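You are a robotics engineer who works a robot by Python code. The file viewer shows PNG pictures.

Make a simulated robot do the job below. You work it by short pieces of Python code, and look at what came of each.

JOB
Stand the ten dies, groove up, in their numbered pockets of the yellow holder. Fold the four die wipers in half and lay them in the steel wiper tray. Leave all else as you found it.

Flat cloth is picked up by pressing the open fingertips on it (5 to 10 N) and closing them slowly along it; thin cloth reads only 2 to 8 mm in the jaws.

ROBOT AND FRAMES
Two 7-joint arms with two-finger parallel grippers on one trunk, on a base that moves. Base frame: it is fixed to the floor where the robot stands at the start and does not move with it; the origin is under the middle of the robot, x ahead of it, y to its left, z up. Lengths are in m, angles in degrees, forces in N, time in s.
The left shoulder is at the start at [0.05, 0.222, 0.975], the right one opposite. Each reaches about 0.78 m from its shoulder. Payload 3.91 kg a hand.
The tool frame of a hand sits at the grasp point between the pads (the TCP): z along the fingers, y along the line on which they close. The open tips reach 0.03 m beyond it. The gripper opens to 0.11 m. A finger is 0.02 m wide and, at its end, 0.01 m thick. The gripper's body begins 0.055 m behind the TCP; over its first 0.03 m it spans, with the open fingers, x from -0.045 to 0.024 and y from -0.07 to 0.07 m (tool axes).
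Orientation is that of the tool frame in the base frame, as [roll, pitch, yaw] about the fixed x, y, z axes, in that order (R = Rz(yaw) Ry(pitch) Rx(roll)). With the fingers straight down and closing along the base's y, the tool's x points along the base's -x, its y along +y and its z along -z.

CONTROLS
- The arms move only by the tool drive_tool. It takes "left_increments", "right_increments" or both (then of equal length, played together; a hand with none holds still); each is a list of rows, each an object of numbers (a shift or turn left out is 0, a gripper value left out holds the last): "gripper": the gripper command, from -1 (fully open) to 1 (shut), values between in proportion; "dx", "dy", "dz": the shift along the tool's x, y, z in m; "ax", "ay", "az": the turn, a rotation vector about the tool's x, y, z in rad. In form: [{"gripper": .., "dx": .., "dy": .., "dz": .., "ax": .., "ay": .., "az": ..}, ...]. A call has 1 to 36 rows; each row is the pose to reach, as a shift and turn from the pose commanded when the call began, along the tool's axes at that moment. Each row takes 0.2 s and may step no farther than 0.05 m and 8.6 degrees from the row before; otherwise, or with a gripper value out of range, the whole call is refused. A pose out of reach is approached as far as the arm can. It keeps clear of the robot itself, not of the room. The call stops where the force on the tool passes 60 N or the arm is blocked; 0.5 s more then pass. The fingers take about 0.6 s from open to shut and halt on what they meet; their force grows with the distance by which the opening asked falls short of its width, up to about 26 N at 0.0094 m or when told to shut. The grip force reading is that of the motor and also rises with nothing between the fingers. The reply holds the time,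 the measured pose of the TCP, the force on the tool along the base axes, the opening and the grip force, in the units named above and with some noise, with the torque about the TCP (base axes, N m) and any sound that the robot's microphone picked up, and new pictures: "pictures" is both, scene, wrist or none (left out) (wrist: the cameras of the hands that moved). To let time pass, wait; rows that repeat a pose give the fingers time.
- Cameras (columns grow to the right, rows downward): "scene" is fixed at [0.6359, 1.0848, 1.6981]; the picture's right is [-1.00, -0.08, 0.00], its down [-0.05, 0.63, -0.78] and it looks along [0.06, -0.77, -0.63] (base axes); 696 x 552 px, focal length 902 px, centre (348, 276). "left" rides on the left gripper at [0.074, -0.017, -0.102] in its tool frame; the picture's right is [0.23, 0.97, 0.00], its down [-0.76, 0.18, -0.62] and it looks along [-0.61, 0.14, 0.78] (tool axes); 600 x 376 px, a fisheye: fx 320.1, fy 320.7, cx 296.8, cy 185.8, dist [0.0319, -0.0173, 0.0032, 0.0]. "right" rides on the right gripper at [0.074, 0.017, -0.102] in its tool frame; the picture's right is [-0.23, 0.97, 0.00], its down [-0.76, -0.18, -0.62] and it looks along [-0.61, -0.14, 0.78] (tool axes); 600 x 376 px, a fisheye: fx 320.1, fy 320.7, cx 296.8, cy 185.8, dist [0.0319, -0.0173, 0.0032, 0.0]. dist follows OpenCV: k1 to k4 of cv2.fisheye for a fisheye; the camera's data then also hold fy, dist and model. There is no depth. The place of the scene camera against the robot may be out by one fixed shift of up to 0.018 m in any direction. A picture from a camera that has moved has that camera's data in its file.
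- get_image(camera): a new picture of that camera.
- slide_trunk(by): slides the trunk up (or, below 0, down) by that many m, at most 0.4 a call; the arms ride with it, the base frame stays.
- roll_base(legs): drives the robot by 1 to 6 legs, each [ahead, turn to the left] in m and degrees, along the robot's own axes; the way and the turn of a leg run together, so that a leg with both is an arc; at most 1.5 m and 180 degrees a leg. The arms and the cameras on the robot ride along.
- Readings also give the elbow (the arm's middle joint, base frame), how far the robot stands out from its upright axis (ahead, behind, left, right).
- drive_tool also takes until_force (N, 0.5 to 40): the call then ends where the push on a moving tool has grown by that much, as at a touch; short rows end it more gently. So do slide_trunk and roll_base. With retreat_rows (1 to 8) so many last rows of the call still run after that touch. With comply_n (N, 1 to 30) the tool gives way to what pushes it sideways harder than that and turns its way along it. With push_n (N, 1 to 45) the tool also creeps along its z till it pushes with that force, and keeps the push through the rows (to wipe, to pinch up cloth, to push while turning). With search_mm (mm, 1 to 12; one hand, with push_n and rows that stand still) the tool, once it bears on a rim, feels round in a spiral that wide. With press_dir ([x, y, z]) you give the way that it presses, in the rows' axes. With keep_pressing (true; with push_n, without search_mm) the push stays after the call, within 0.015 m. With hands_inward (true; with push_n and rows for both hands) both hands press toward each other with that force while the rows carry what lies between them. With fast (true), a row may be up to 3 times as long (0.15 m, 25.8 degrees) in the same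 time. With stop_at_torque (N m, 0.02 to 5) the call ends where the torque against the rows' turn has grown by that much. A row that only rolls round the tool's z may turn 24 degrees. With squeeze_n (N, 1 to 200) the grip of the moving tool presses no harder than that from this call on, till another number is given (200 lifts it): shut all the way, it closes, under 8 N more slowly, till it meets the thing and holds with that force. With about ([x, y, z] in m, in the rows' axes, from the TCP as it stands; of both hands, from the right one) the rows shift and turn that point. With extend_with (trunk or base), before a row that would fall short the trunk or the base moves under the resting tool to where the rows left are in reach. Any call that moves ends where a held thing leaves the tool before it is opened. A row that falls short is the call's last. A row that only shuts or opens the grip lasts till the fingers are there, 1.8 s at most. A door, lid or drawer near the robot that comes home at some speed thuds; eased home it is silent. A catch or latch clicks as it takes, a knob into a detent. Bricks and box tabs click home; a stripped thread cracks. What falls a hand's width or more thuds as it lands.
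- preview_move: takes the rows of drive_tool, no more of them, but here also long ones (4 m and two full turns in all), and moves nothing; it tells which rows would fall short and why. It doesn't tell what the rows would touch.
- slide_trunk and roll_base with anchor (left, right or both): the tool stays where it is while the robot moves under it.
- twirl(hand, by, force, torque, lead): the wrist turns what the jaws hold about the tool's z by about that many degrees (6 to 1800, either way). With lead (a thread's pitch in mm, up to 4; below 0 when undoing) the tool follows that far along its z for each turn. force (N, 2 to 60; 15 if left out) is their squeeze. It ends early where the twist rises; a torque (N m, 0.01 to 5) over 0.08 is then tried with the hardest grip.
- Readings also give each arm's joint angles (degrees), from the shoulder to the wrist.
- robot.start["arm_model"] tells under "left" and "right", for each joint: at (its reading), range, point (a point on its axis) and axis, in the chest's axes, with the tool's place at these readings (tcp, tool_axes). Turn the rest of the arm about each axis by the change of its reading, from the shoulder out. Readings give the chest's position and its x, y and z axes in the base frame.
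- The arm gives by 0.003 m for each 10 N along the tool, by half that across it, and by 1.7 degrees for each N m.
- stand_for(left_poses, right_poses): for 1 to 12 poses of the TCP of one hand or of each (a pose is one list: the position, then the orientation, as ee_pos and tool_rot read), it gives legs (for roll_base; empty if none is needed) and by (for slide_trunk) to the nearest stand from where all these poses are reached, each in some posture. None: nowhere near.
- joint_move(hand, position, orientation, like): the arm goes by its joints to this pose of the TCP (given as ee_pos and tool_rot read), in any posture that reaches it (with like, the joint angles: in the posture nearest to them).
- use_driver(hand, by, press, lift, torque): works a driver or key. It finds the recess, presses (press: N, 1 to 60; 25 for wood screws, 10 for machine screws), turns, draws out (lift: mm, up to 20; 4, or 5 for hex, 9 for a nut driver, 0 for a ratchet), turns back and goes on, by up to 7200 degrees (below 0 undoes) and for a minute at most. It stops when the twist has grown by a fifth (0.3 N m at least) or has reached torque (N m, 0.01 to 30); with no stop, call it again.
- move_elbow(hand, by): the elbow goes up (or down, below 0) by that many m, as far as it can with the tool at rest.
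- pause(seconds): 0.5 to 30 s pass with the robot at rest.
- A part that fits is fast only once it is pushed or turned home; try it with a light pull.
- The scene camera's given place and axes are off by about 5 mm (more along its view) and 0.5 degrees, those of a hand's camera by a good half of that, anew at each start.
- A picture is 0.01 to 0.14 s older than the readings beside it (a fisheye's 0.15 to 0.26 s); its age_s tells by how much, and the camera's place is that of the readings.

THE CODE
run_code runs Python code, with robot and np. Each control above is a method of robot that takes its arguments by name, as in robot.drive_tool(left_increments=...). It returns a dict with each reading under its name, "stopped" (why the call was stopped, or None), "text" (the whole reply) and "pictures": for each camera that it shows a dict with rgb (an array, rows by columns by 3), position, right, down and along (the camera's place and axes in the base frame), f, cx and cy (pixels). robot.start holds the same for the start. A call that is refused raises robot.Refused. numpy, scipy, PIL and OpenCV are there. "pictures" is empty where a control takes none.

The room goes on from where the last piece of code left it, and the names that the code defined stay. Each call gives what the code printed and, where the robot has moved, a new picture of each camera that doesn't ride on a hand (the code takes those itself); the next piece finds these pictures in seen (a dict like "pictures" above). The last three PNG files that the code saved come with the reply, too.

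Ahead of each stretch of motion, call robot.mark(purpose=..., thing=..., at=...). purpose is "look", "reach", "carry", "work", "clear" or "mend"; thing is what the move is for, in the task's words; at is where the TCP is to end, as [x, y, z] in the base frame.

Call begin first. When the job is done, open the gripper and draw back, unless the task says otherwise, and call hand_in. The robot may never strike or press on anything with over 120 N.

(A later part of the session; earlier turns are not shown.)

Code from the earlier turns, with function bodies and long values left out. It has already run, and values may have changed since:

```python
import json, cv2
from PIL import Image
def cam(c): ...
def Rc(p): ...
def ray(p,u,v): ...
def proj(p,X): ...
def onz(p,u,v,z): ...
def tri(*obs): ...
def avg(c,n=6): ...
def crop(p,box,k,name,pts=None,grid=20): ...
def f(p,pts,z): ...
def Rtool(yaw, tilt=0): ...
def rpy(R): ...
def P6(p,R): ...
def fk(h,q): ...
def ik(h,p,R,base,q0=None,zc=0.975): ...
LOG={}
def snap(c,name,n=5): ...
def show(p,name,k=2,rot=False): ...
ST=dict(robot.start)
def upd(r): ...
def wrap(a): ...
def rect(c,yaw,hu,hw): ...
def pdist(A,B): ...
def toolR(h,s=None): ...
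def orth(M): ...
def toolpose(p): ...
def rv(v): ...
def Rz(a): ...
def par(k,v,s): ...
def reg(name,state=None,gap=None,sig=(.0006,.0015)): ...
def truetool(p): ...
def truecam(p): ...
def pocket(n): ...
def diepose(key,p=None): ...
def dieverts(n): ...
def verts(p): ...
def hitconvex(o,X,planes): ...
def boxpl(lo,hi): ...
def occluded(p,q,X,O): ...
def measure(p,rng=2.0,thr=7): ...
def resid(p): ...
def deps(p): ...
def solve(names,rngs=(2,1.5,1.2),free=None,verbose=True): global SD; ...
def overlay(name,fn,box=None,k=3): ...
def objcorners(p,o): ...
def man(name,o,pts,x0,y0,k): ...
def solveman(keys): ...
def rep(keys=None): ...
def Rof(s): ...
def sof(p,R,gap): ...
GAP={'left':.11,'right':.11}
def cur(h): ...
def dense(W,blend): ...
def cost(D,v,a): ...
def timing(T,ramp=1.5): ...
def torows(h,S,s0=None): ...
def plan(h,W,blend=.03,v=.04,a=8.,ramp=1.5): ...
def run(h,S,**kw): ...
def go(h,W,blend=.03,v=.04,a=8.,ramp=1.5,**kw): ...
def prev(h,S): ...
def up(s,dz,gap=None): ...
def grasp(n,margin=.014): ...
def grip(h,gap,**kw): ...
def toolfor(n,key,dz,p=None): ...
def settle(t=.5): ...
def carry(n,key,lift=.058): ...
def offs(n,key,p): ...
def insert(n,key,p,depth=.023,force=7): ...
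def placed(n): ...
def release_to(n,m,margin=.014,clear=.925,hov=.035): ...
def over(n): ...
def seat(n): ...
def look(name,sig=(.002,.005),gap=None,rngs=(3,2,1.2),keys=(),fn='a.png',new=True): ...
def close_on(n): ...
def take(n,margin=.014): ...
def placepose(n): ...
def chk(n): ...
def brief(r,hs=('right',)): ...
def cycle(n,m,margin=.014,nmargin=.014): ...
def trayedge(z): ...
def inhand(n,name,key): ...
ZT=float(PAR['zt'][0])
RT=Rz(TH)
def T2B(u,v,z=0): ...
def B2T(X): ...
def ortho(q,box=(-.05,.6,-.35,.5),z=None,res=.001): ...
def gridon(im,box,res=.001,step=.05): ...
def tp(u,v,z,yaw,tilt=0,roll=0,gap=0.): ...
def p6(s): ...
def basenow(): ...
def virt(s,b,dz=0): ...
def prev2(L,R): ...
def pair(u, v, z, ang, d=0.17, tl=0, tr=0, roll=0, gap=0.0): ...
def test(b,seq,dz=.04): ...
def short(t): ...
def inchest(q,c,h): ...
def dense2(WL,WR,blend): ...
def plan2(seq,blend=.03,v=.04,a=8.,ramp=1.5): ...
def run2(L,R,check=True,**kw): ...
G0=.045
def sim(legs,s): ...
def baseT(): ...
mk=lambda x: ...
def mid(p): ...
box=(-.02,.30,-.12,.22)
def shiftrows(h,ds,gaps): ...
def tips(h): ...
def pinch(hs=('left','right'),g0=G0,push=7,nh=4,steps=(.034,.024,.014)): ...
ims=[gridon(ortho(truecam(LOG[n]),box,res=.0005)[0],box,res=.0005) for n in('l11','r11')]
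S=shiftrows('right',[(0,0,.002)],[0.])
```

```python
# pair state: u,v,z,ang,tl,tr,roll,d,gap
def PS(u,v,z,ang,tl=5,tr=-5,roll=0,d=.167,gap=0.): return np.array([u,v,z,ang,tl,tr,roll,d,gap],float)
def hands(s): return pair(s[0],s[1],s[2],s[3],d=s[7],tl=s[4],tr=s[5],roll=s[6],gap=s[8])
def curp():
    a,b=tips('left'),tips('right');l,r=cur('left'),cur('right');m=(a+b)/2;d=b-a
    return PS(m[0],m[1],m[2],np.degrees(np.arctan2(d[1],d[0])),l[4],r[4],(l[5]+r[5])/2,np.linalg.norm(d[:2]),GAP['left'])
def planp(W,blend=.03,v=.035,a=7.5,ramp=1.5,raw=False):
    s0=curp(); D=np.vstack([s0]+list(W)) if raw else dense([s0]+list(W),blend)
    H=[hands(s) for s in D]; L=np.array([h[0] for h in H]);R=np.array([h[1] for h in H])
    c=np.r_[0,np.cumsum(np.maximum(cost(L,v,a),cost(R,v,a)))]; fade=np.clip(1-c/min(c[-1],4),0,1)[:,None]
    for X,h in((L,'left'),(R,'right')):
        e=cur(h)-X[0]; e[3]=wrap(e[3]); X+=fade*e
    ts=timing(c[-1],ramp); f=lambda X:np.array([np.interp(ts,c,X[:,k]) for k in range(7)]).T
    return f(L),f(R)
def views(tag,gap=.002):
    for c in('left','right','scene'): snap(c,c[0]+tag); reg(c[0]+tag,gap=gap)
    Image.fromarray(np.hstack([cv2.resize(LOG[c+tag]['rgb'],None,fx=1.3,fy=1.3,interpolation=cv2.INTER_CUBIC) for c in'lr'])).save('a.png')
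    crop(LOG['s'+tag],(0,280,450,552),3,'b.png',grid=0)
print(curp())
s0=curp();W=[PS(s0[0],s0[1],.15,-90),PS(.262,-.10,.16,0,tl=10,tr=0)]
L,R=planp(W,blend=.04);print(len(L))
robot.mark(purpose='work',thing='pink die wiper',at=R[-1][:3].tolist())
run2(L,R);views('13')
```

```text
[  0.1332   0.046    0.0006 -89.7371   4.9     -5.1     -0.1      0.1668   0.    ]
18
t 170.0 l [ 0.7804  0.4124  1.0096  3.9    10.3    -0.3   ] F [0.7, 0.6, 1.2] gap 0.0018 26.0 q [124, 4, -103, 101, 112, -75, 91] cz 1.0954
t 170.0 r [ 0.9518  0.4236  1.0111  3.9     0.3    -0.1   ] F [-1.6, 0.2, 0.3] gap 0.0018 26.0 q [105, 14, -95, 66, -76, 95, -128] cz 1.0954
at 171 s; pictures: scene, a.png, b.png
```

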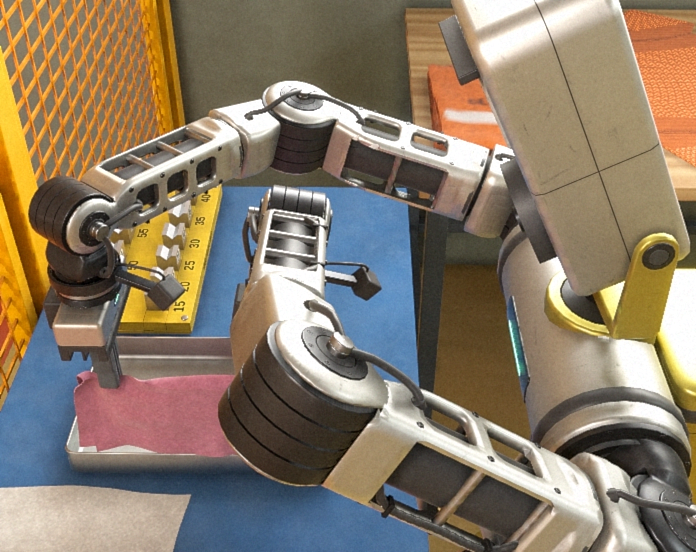

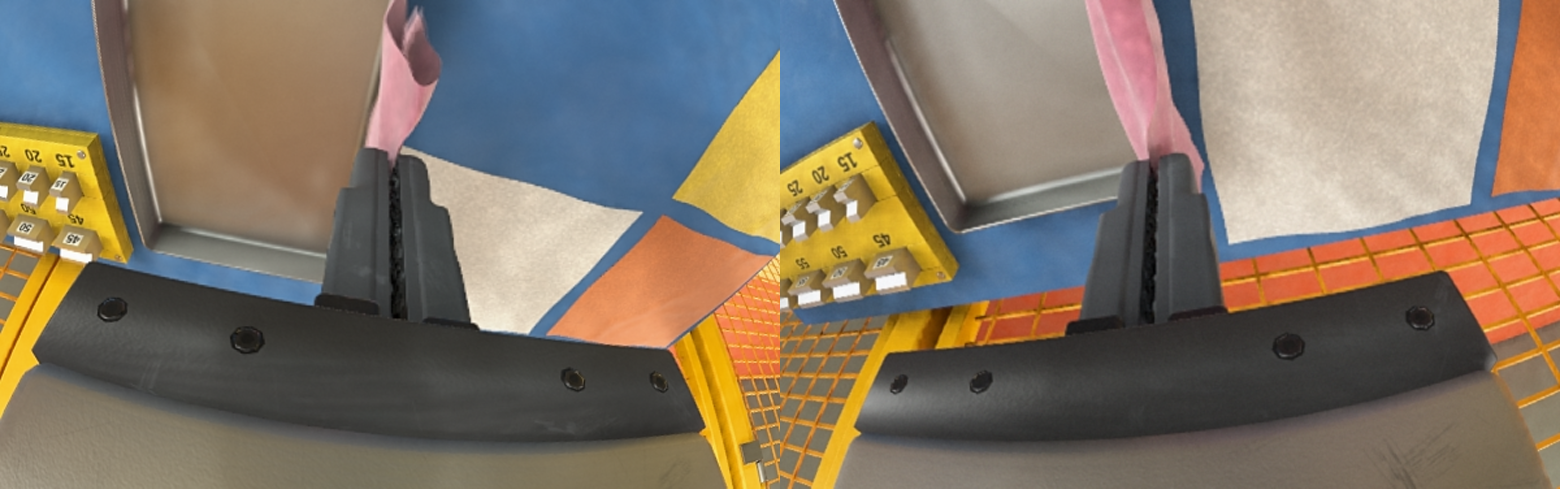

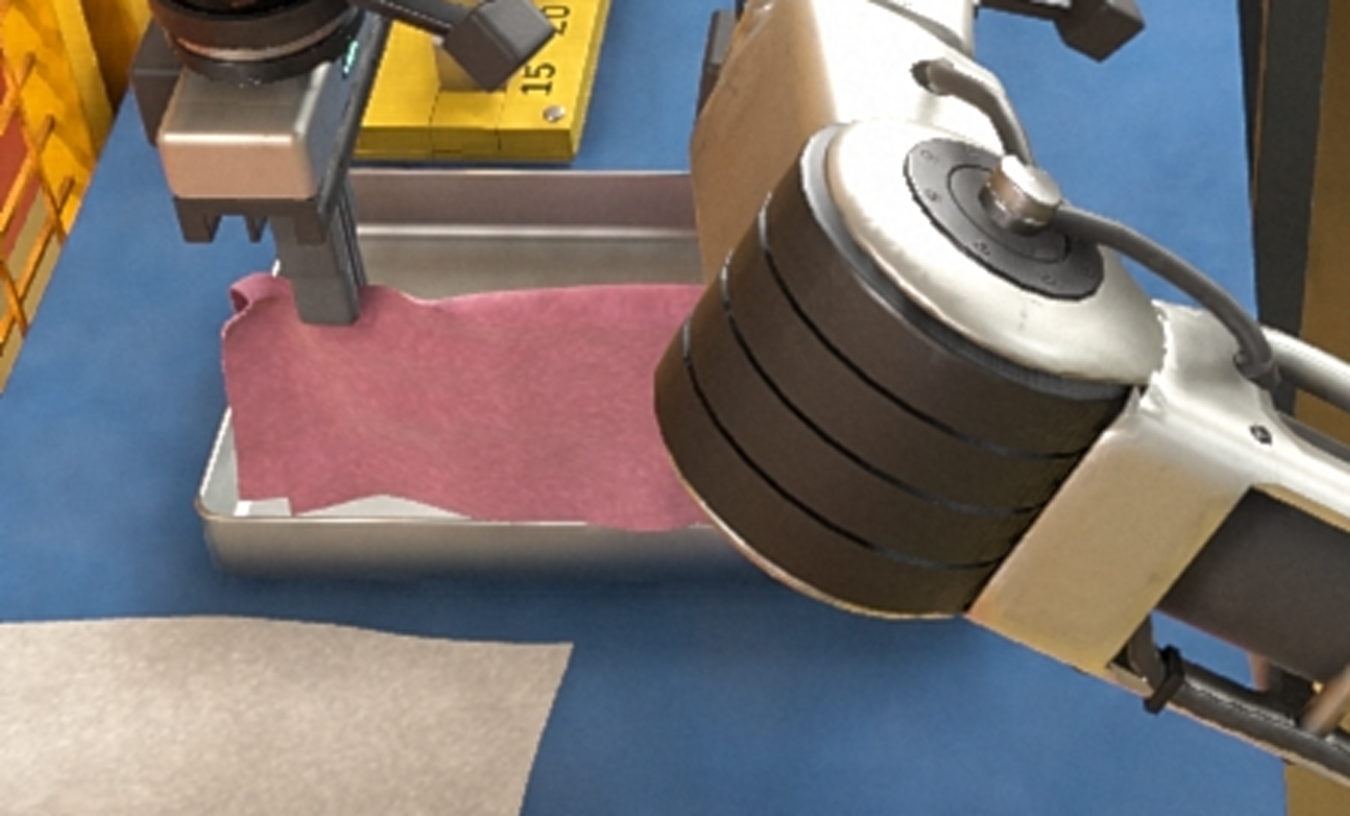

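```python
q=truecam(LOG['s13'])
def onv(q,u,v,vv):
    o,d=ray(q,u,v);o=B2T(o);d=d@RT; return o+d*(vv-o[1])/d[1]-[0,0,ZT]
print([onv(q,*x,-.10).round(3) for x in[(79,446),(97,451),(160,453),(213,457),(160,378),(78,375)]])
def layW(zf,uc=.265,v0=-.127,v1=-.242,tl=6,tr=-2,hang=.108):
    return [PS(uc,v0+.003,zf+hang+.012,0,tl,tr),PS(uc,v0-.062,zf+hang*.52,0,tl,tr),PS(uc,v1+.012,zf+.012,0,tl,tr),PS(uc,v1,zf+.005,0,tl,tr)]
W=layW(.003)
L,R=planp(W,blend=.03,v=.018);print(len(L))
robot.mark(purpose='carry',thing='pink die wiper',at=R[-1][:3].tolist())
r=run2(L,R)
if r: views('14');print(curp())
```

```text
[array([ 0.401, -0.1  ,  0.051]), array([ 0.381, -0.1  ,  0.042]), array([ 0.308, -0.1  ,  0.04 ]), array([ 0.247, -0.1  ,  0.034]), array([ 0.292, -0.1  ,  0.165]), array([ 0.38 , -0.1  ,  0.168])]
14
t 174.3 l [0.7936 0.2735 0.8598 3.8    5.7    0.2   ] F [0.2, -0.8, 1.2] gap 0.0018 26.1 q [80, -23, -89, 65, 74, -90, 88] cz 1.0965
t 174.3 r [ 0.9637  0.282   0.8597  3.8    -2.     -0.    ] F [0.4, 0.1, 0.8] gap 0.0018 26.2 q [93, 34, -104, 76, -83, 80, -139] cz 1.0965
[ 0.264  -0.2404  0.0085 -1.0461  5.7    -2.      0.1     0.1664  0.    ]
at 174 s; pictures: scene, a.png, b.png
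```

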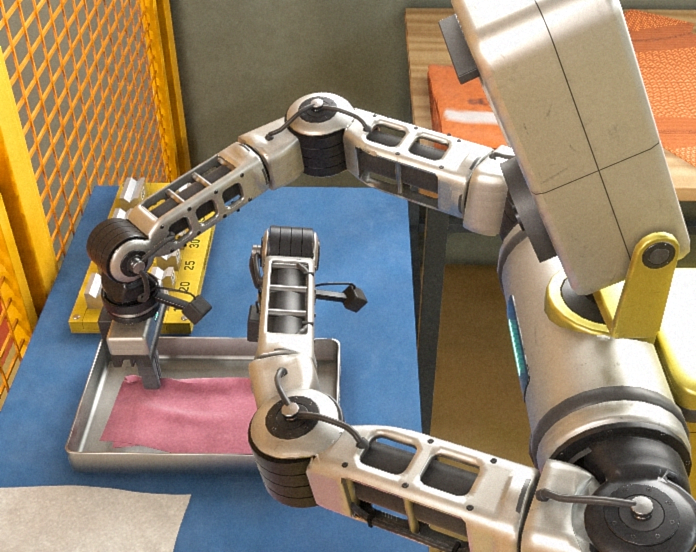

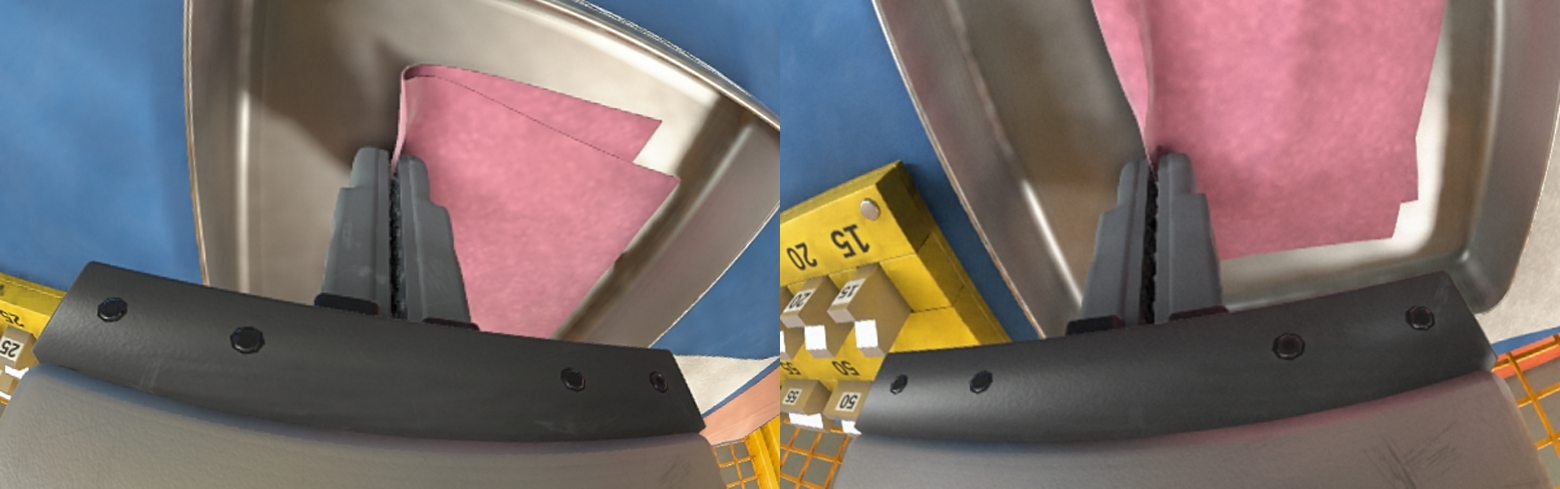

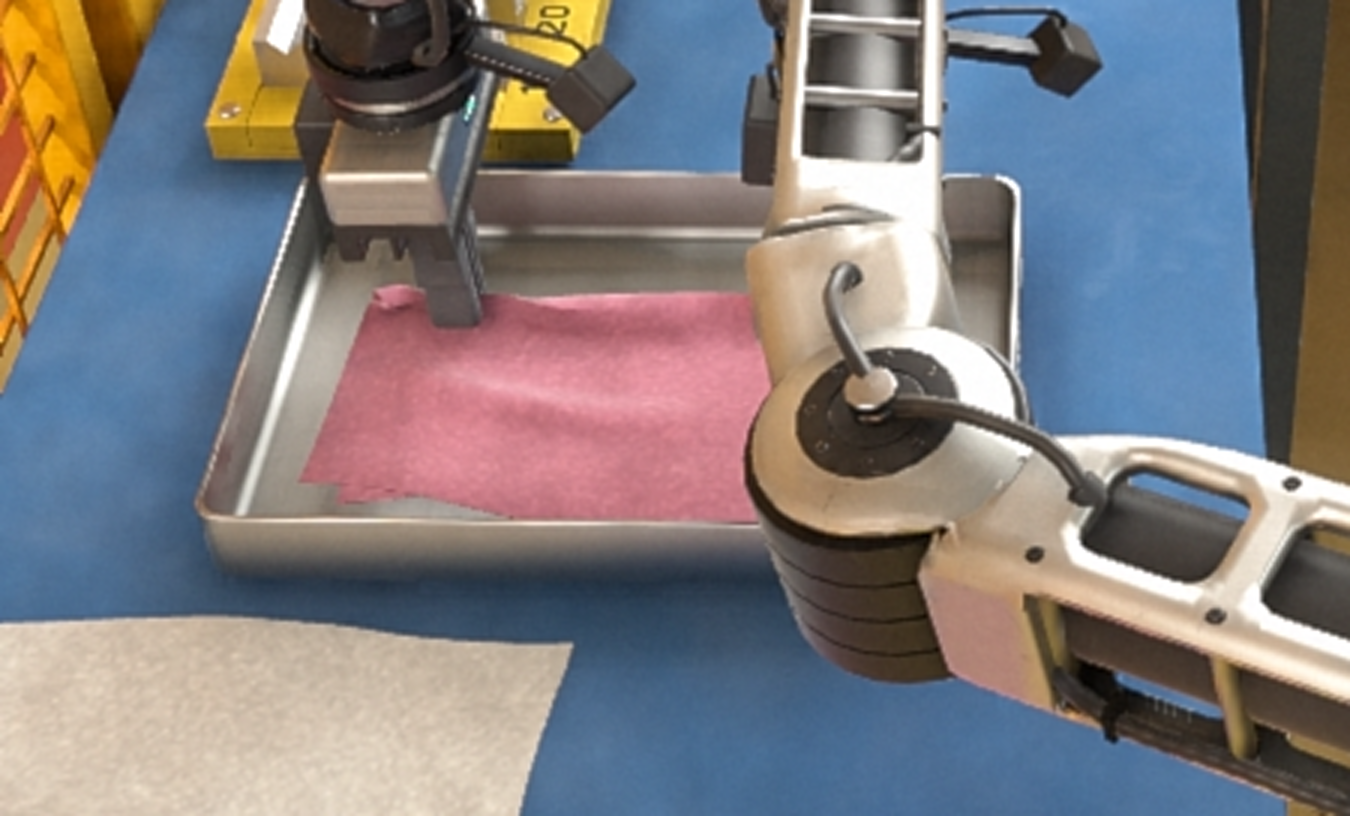

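```python
def letgo(W,og=.02):
    s0=curp(); a=s0.copy(); a[2]+=.002; a[8]=og
    robot.mark(purpose='clear',thing=THING,at=hands(a)[1][:3].tolist())
    L,R=[np.array([up(cur(h),.002,og)]*2) for h in('left','right')]
    return run2(L,R,check=False)
G0=.04
THING='pink die wiper'
s0=curp();W=[PS(s0[0],s0[1]+.004,.085,0,6,-2,gap=.024),PS(.33,-.08,.10,-45,5,-5,d=.17,gap=G0),PS(.398,.046,.06,-90,5,-10,d=.17,gap=G0)]
L,R=planp(W+[PS(.398,.046,0,-90,5,-10,d=.17,gap=G0)]);print(prev2(L,R))
letgo(W)
L,R=planp(W,blend=[.03,.08]);print(len(L))
robot.mark(purpose='reach',thing='white die wiper',at=R[-1][:3].tolist())
r=run2(L,R)
views('15',gap=G0)
box=(.08,.55,-.32,.22)
Image.fromarray(np.hstack([gridon(ortho(truecam(LOG[n]),box)[0],box) for n in('l15','r15','s15')])).save('c.png')
```

```text
every row is in reach
t 174.8 l [0.7936 0.2733 0.8615 3.8    5.7    0.2   ] F [2.0, 0.8, 2.1] gap 0.0198 0.1 q [80, -23, -89, 65, 74, -90, 88] cz 1.0964
t 174.8 r [ 0.9637  0.2817  0.8612  3.8    -2.     -0.    ] F [1.4, -0.7, 0.3] gap 0.0198 0.0 q [93, 34, -104, 76, -83, 80, -139] cz 1.0964
17
t 178.7 l [  0.9875   0.6595   0.9119 -85.9      5.2     -0.1   ] F [1.8, -0.3, -0.4] gap 0.0388 0.1 q [85, 24, -78, 58, 86, -93, -57] cz 1.0953
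t 178.7 r [  1.0007   0.4828   0.9112 -86.1    -10.1     -0.3   ] F [1.3, -0.5, 0.4] gap 0.0398 0.1 q [94, 2, -100, 42, -72, 80, -51] cz 1.0953
at 179 s; pictures: scene, a.png, b.png, c.png
```

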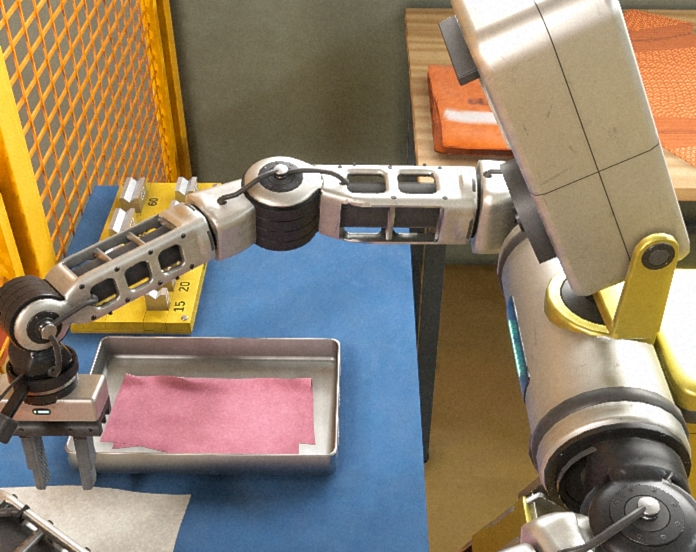

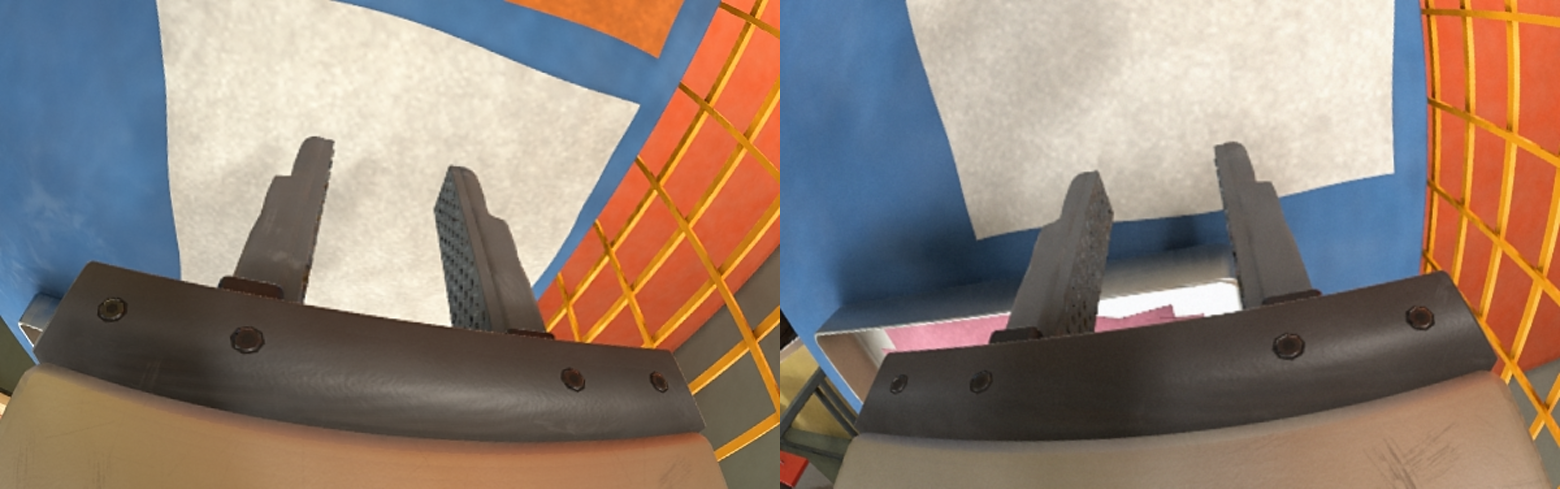

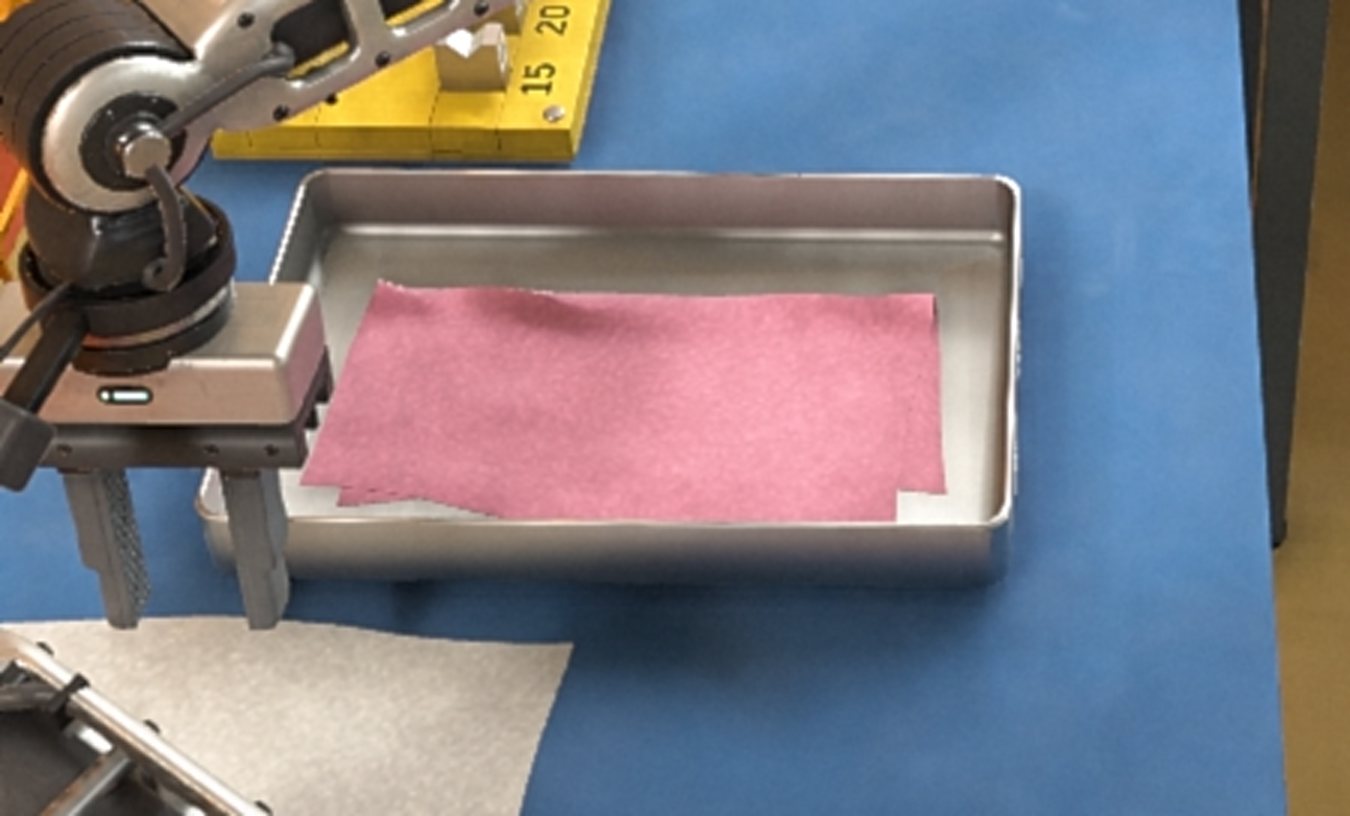

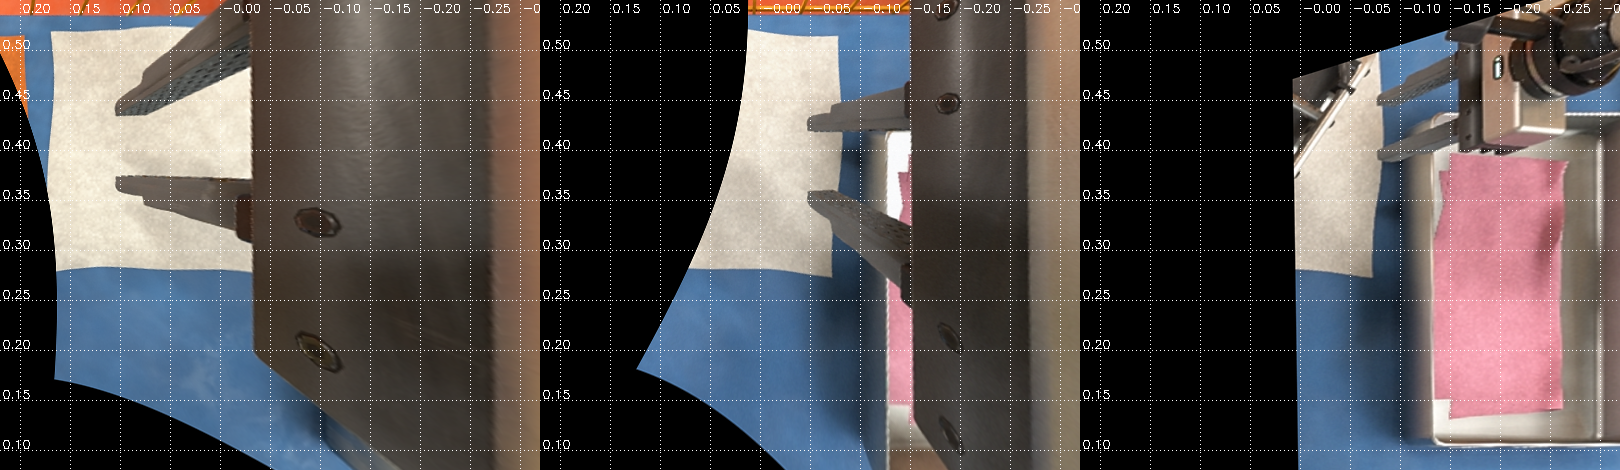

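```python
def tz(n,u,v,z=.001,k=1): return (B2T(onz(truecam(LOG[n]),(u+.5)/k-.5,(v+.5)/k-.5,ZT+z))[:2]).round(4)
print('near',tz('l14',679,179,.005,1.3),tz('l14',661,121,.004,1.3),'far',tz('r14',613,237,.005,1.3),tz('r14',638,199,.004,1.3))
print('white FL',tz('l15',640,104,k=1.3),tz('l6',1170,282,k=2),'NL',tz('l6',926,125,k=2),tz('l13',643,212,k=1.3))
print('white FR',tz('r15',613,173,k=1.3),tz('r13',448,243,k=1.3),'NR',tz('r15',196,240,k=1.3),tz('r6',893,194,k=2))
def outline(n,box,color,res=.0005):
    im,_=ortho(truecam(LOG[n]),box,res=res); return im
box=(.25,.55,-.11,.2)
Image.fromarray(np.hstack([gridon(ortho(truecam(LOG[n]),box,res=.0006)[0],box,res=.0006) for n in('l6','l15','r15')])).save('a.png')
print(tips('left'),tips('right'))
```

```text
near [ 0.151  -0.1201] [ 0.1314 -0.1455] far [ 0.3967 -0.1482] [ 0.3794 -0.1371]
white FL [0.5189 0.1699] [0.5175 0.1684] NL [0.2751 0.1764] [0.2768 0.1751]
white FR [ 0.5142 -0.0778] [ 0.5128 -0.0792] NR [ 0.2726 -0.0718] [ 0.2722 -0.0722]
[0.3973 0.1305 0.0606] [ 0.3985 -0.039   0.0603]
at 179 s; pictures: a.png
```

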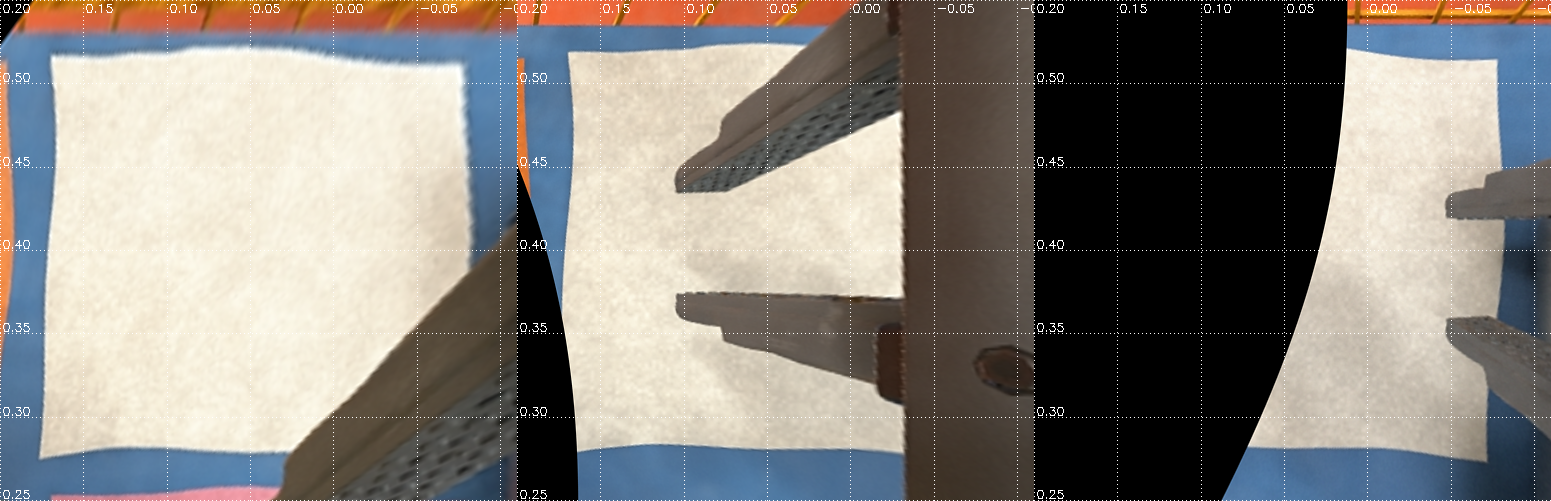

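```python
def grab(u,v,ang,tl,tr,tag,thing,d=.17):
    pp=PS(u,v,.004,ang,tl,tr,d=d,gap=G0); hv=pp.copy(); hv[2]=.03
    robot.mark(purpose='reach',thing=thing,at=hands(pp)[1][:3].tolist())
    L,R=planp([hv,pp] if curp()[2]>.045 else [pp],blend=.02,v=.03)
    r=run2(L,R)
    if not r or r['stopped']: return False
    print(tips('left'),tips('right'))
    robot.mark(purpose='work',thing=thing,at=hands(pp)[1][:3].tolist())
    r=pinch(g0=G0,nh=3,steps=(.029,.017),push=6.5)
    if max(r['left_finger_gap'],r['right_finger_gap'])>.003:
        run2(*[np.array([up(cur(h),.002)]) for h in('left','right')],check=False,squeeze_n=200)
    views(tag); print(tips('left'),tips('right'))
    box=(u-.15,u+.15,v-.16,v+.16)
    Image.fromarray(np.hstack([gridon(ortho(truecam(LOG[c+tag]),box,res=.0005)[0],box,res=.0005) for c in'lr'])).save('c.png')
    return True
THING='white die wiper'
grab(.3962,.0487,-91.2,5,-10,'16',THING)
```

```text
t 179.9 l [  0.988    0.6628   0.8556 -87.5      4.6      0.4   ] F [0.2, -0.7, 0.5] gap 0.0388 0.1 q [80, 24, -80, 57, 82, -87, -60] cz 1.0953
t 179.9 r [  0.9957   0.4853   0.8545 -87.2     -9.7      0.2   ] F [1.1, 1.4, 0.8] gap 0.0398 0.0 q [89, 2, -102, 44, -75, 74, -48] cz 1.0953
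[0.3982 0.1341 0.0043] [ 0.394  -0.0364  0.0035]
t 186.8 l [  0.9879   0.6618   0.8517 -87.3      4.6      0.2   ] F [0.9, -0.7, 4.8] gap 0.0088 2.7 q [79, 23, -79, 56, 82, -87, -60] cz 1.0953
t 186.8 r [  0.9955   0.4874   0.8524 -87.1    -10.3      0.2   ] F [1.5, 0.4, 7.9] gap 0.0016 19.5 q [88, 2, -101, 43, -75, 74, -49] cz 1.0953
t 187.3 l [  0.988    0.6618   0.8518 -87.3      4.6      0.2   ] F [0.8, -1.1, 4.7] gap 0.0088 2.8 q [79, 23, -79, 56, 82, -87, -60] cz 1.0952
t 187.3 r [  0.9954   0.4875   0.8525 -87.1    -10.3      0.2   ] F [1.8, 1.3, 4.7] gap 0.0016 20.3 q [88, 1, -101, 43, -75, 74, -49] cz 1.0952
[0.398  0.1331 0.0005] [ 0.3939 -0.0338  0.0016]
at 187 s; pictures: scene, a.png, b.png, c.png
```

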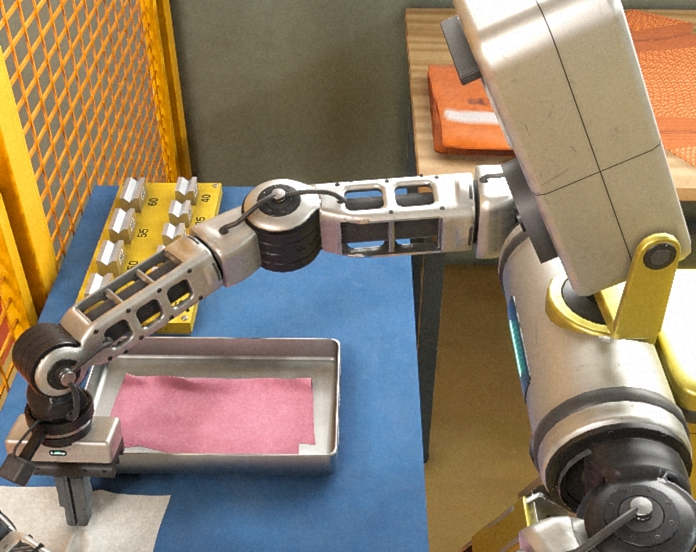

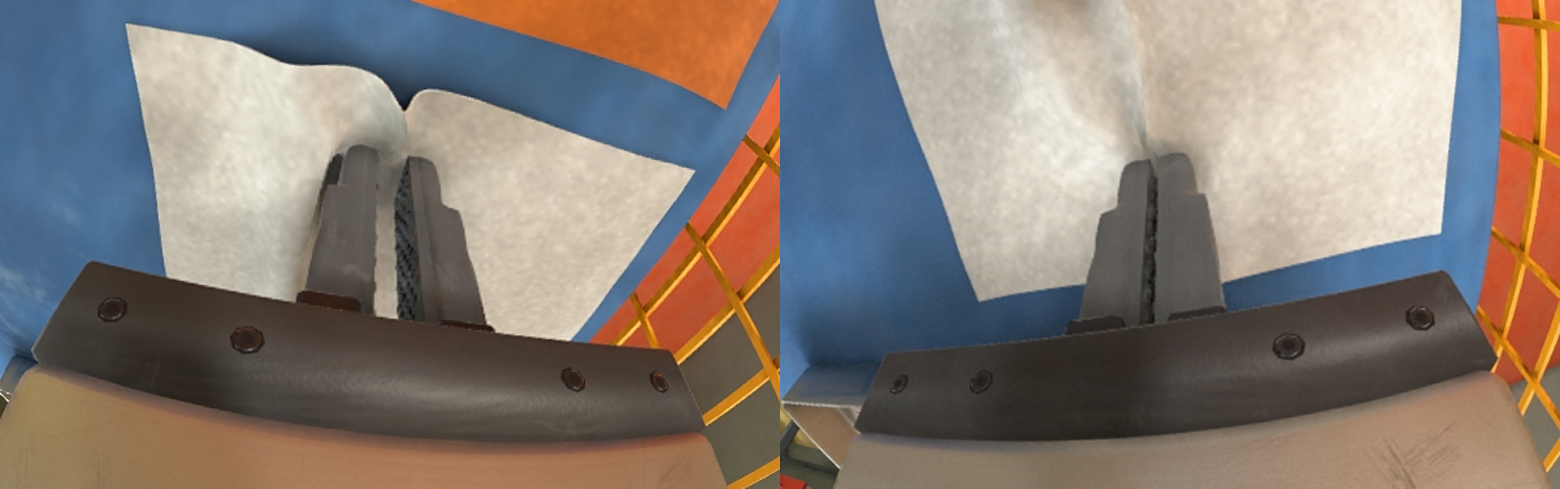

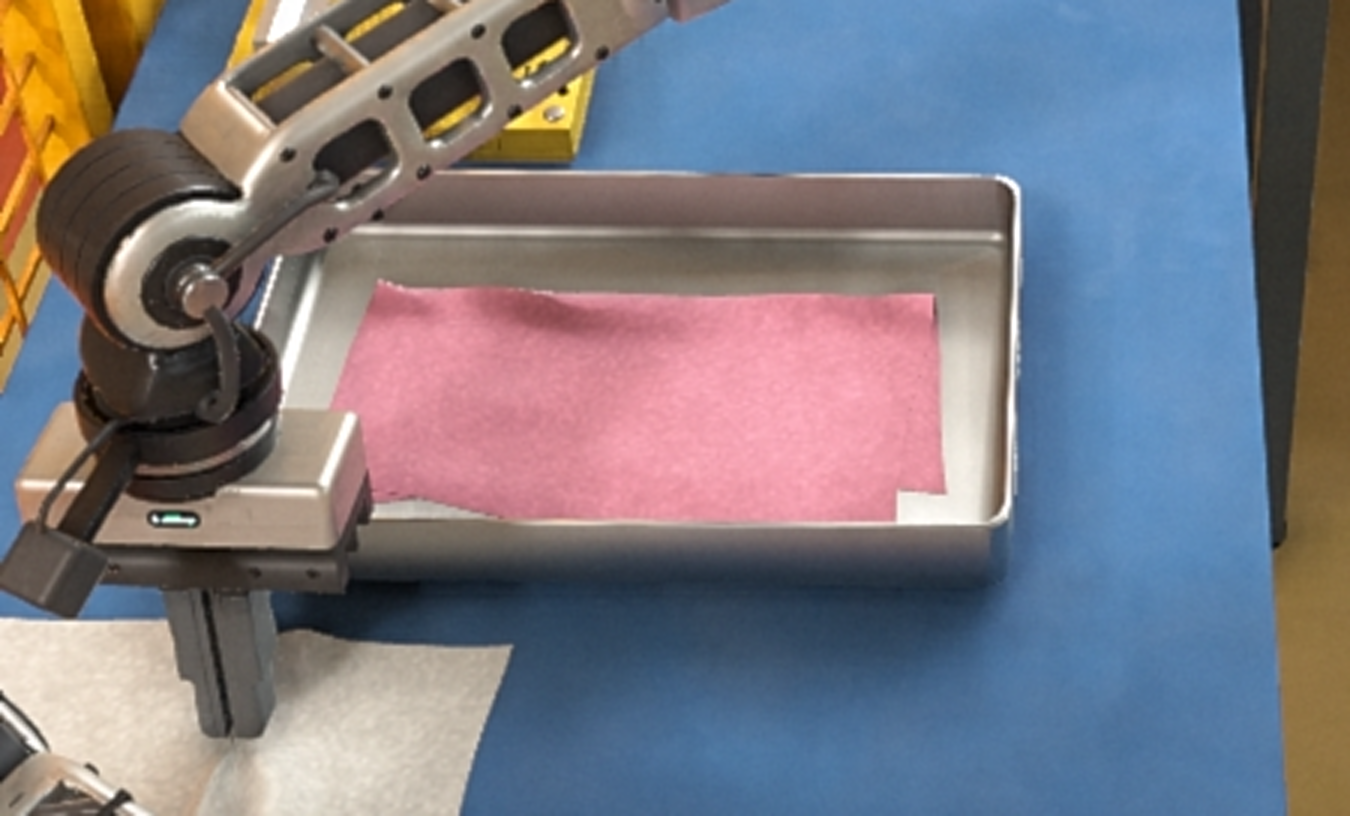

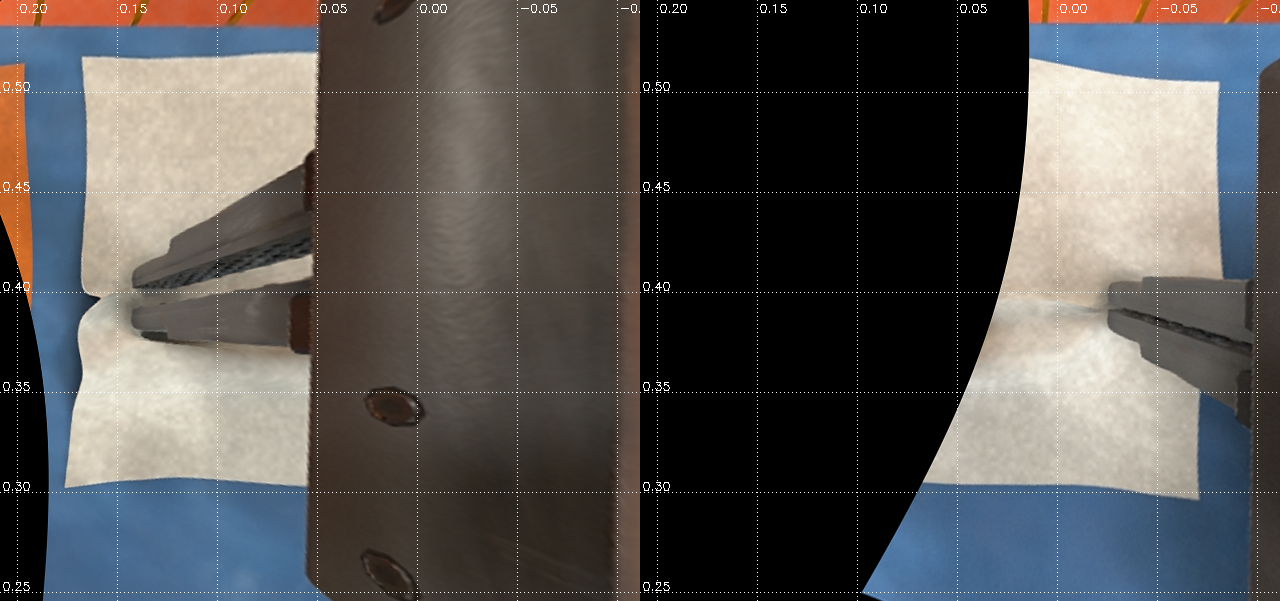

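```python
def enh(p,box,k,fn):
    x0,y0,x1,y1=box; a=p['rgb'][y0:y1,x0:x1].astype(float); a=255*(a/255)**1.6*1.15
    Image.fromarray(cv2.resize(np.clip(a,0,255).astype(np.uint8),None,fx=k,fy=k,interpolation=cv2.INTER_CUBIC)).save(fn)
enh(LOG['l16'],(170,20,430,250),5,'a.png');enh(LOG['r16'],(130,0,390,230),5,'b.png');enh(LOG['s16'],(0,470,200,552),6,'c.png')
print(ST['text'])
```

```text
time: 187.3
left_ee_pos: [0.988, 0.6618, 0.8518]
left_tool_rot: [179.8, 4.6, 92.7]
left_ft_force: [0.8, -1.1, 4.7]
left_moment: [0.05, 0.06, 0.03]
left_finger_gap: 0.0088
left_finger_force: 2.8
left_joint angles: [79.1, 23.4, -79.2, 56.3, 82.1, -87.3, -59.8]
left_elbow: [0.723, 0.793, 1.046]
right_ee_pos: [0.9954, 0.4875, 0.8525]
right_tool_rot: [179.8, -10.3, 92.9]
right_ft_force: [1.8, 1.3, 4.7]
right_moment: [-0.04, 0.28, 0.11]
right_finger_gap: 0.0016
right_finger_force: 20.3
right_joint angles: [88.2, 1.4, -101.4, 43.2, -75.1, 73.9, -48.8]
right_elbow: [0.784, 0.264, 1.082]
left joints allow a turn about the tool's z of: [110.0, -230.0]
right joints allow a turn about the tool's z of: [220.0, -120.0]
trunk travel left (down, up): [-0.338, 0.145]
robot x, y, heading: [0.4222, 0.4452, 4.3]
stands out: [0.64, 0.29, 0.39, 0.29]
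chest position: [0.4209, 0.4469, 1.0952]
chest axes: [[0.9972, 0.0751, 0.0007], [-0.0751, 0.9972, 0.0001], [-0.0007, -0.0002, 1.0]]
at 187 s; pictures: a.png, b.png, c.png
```

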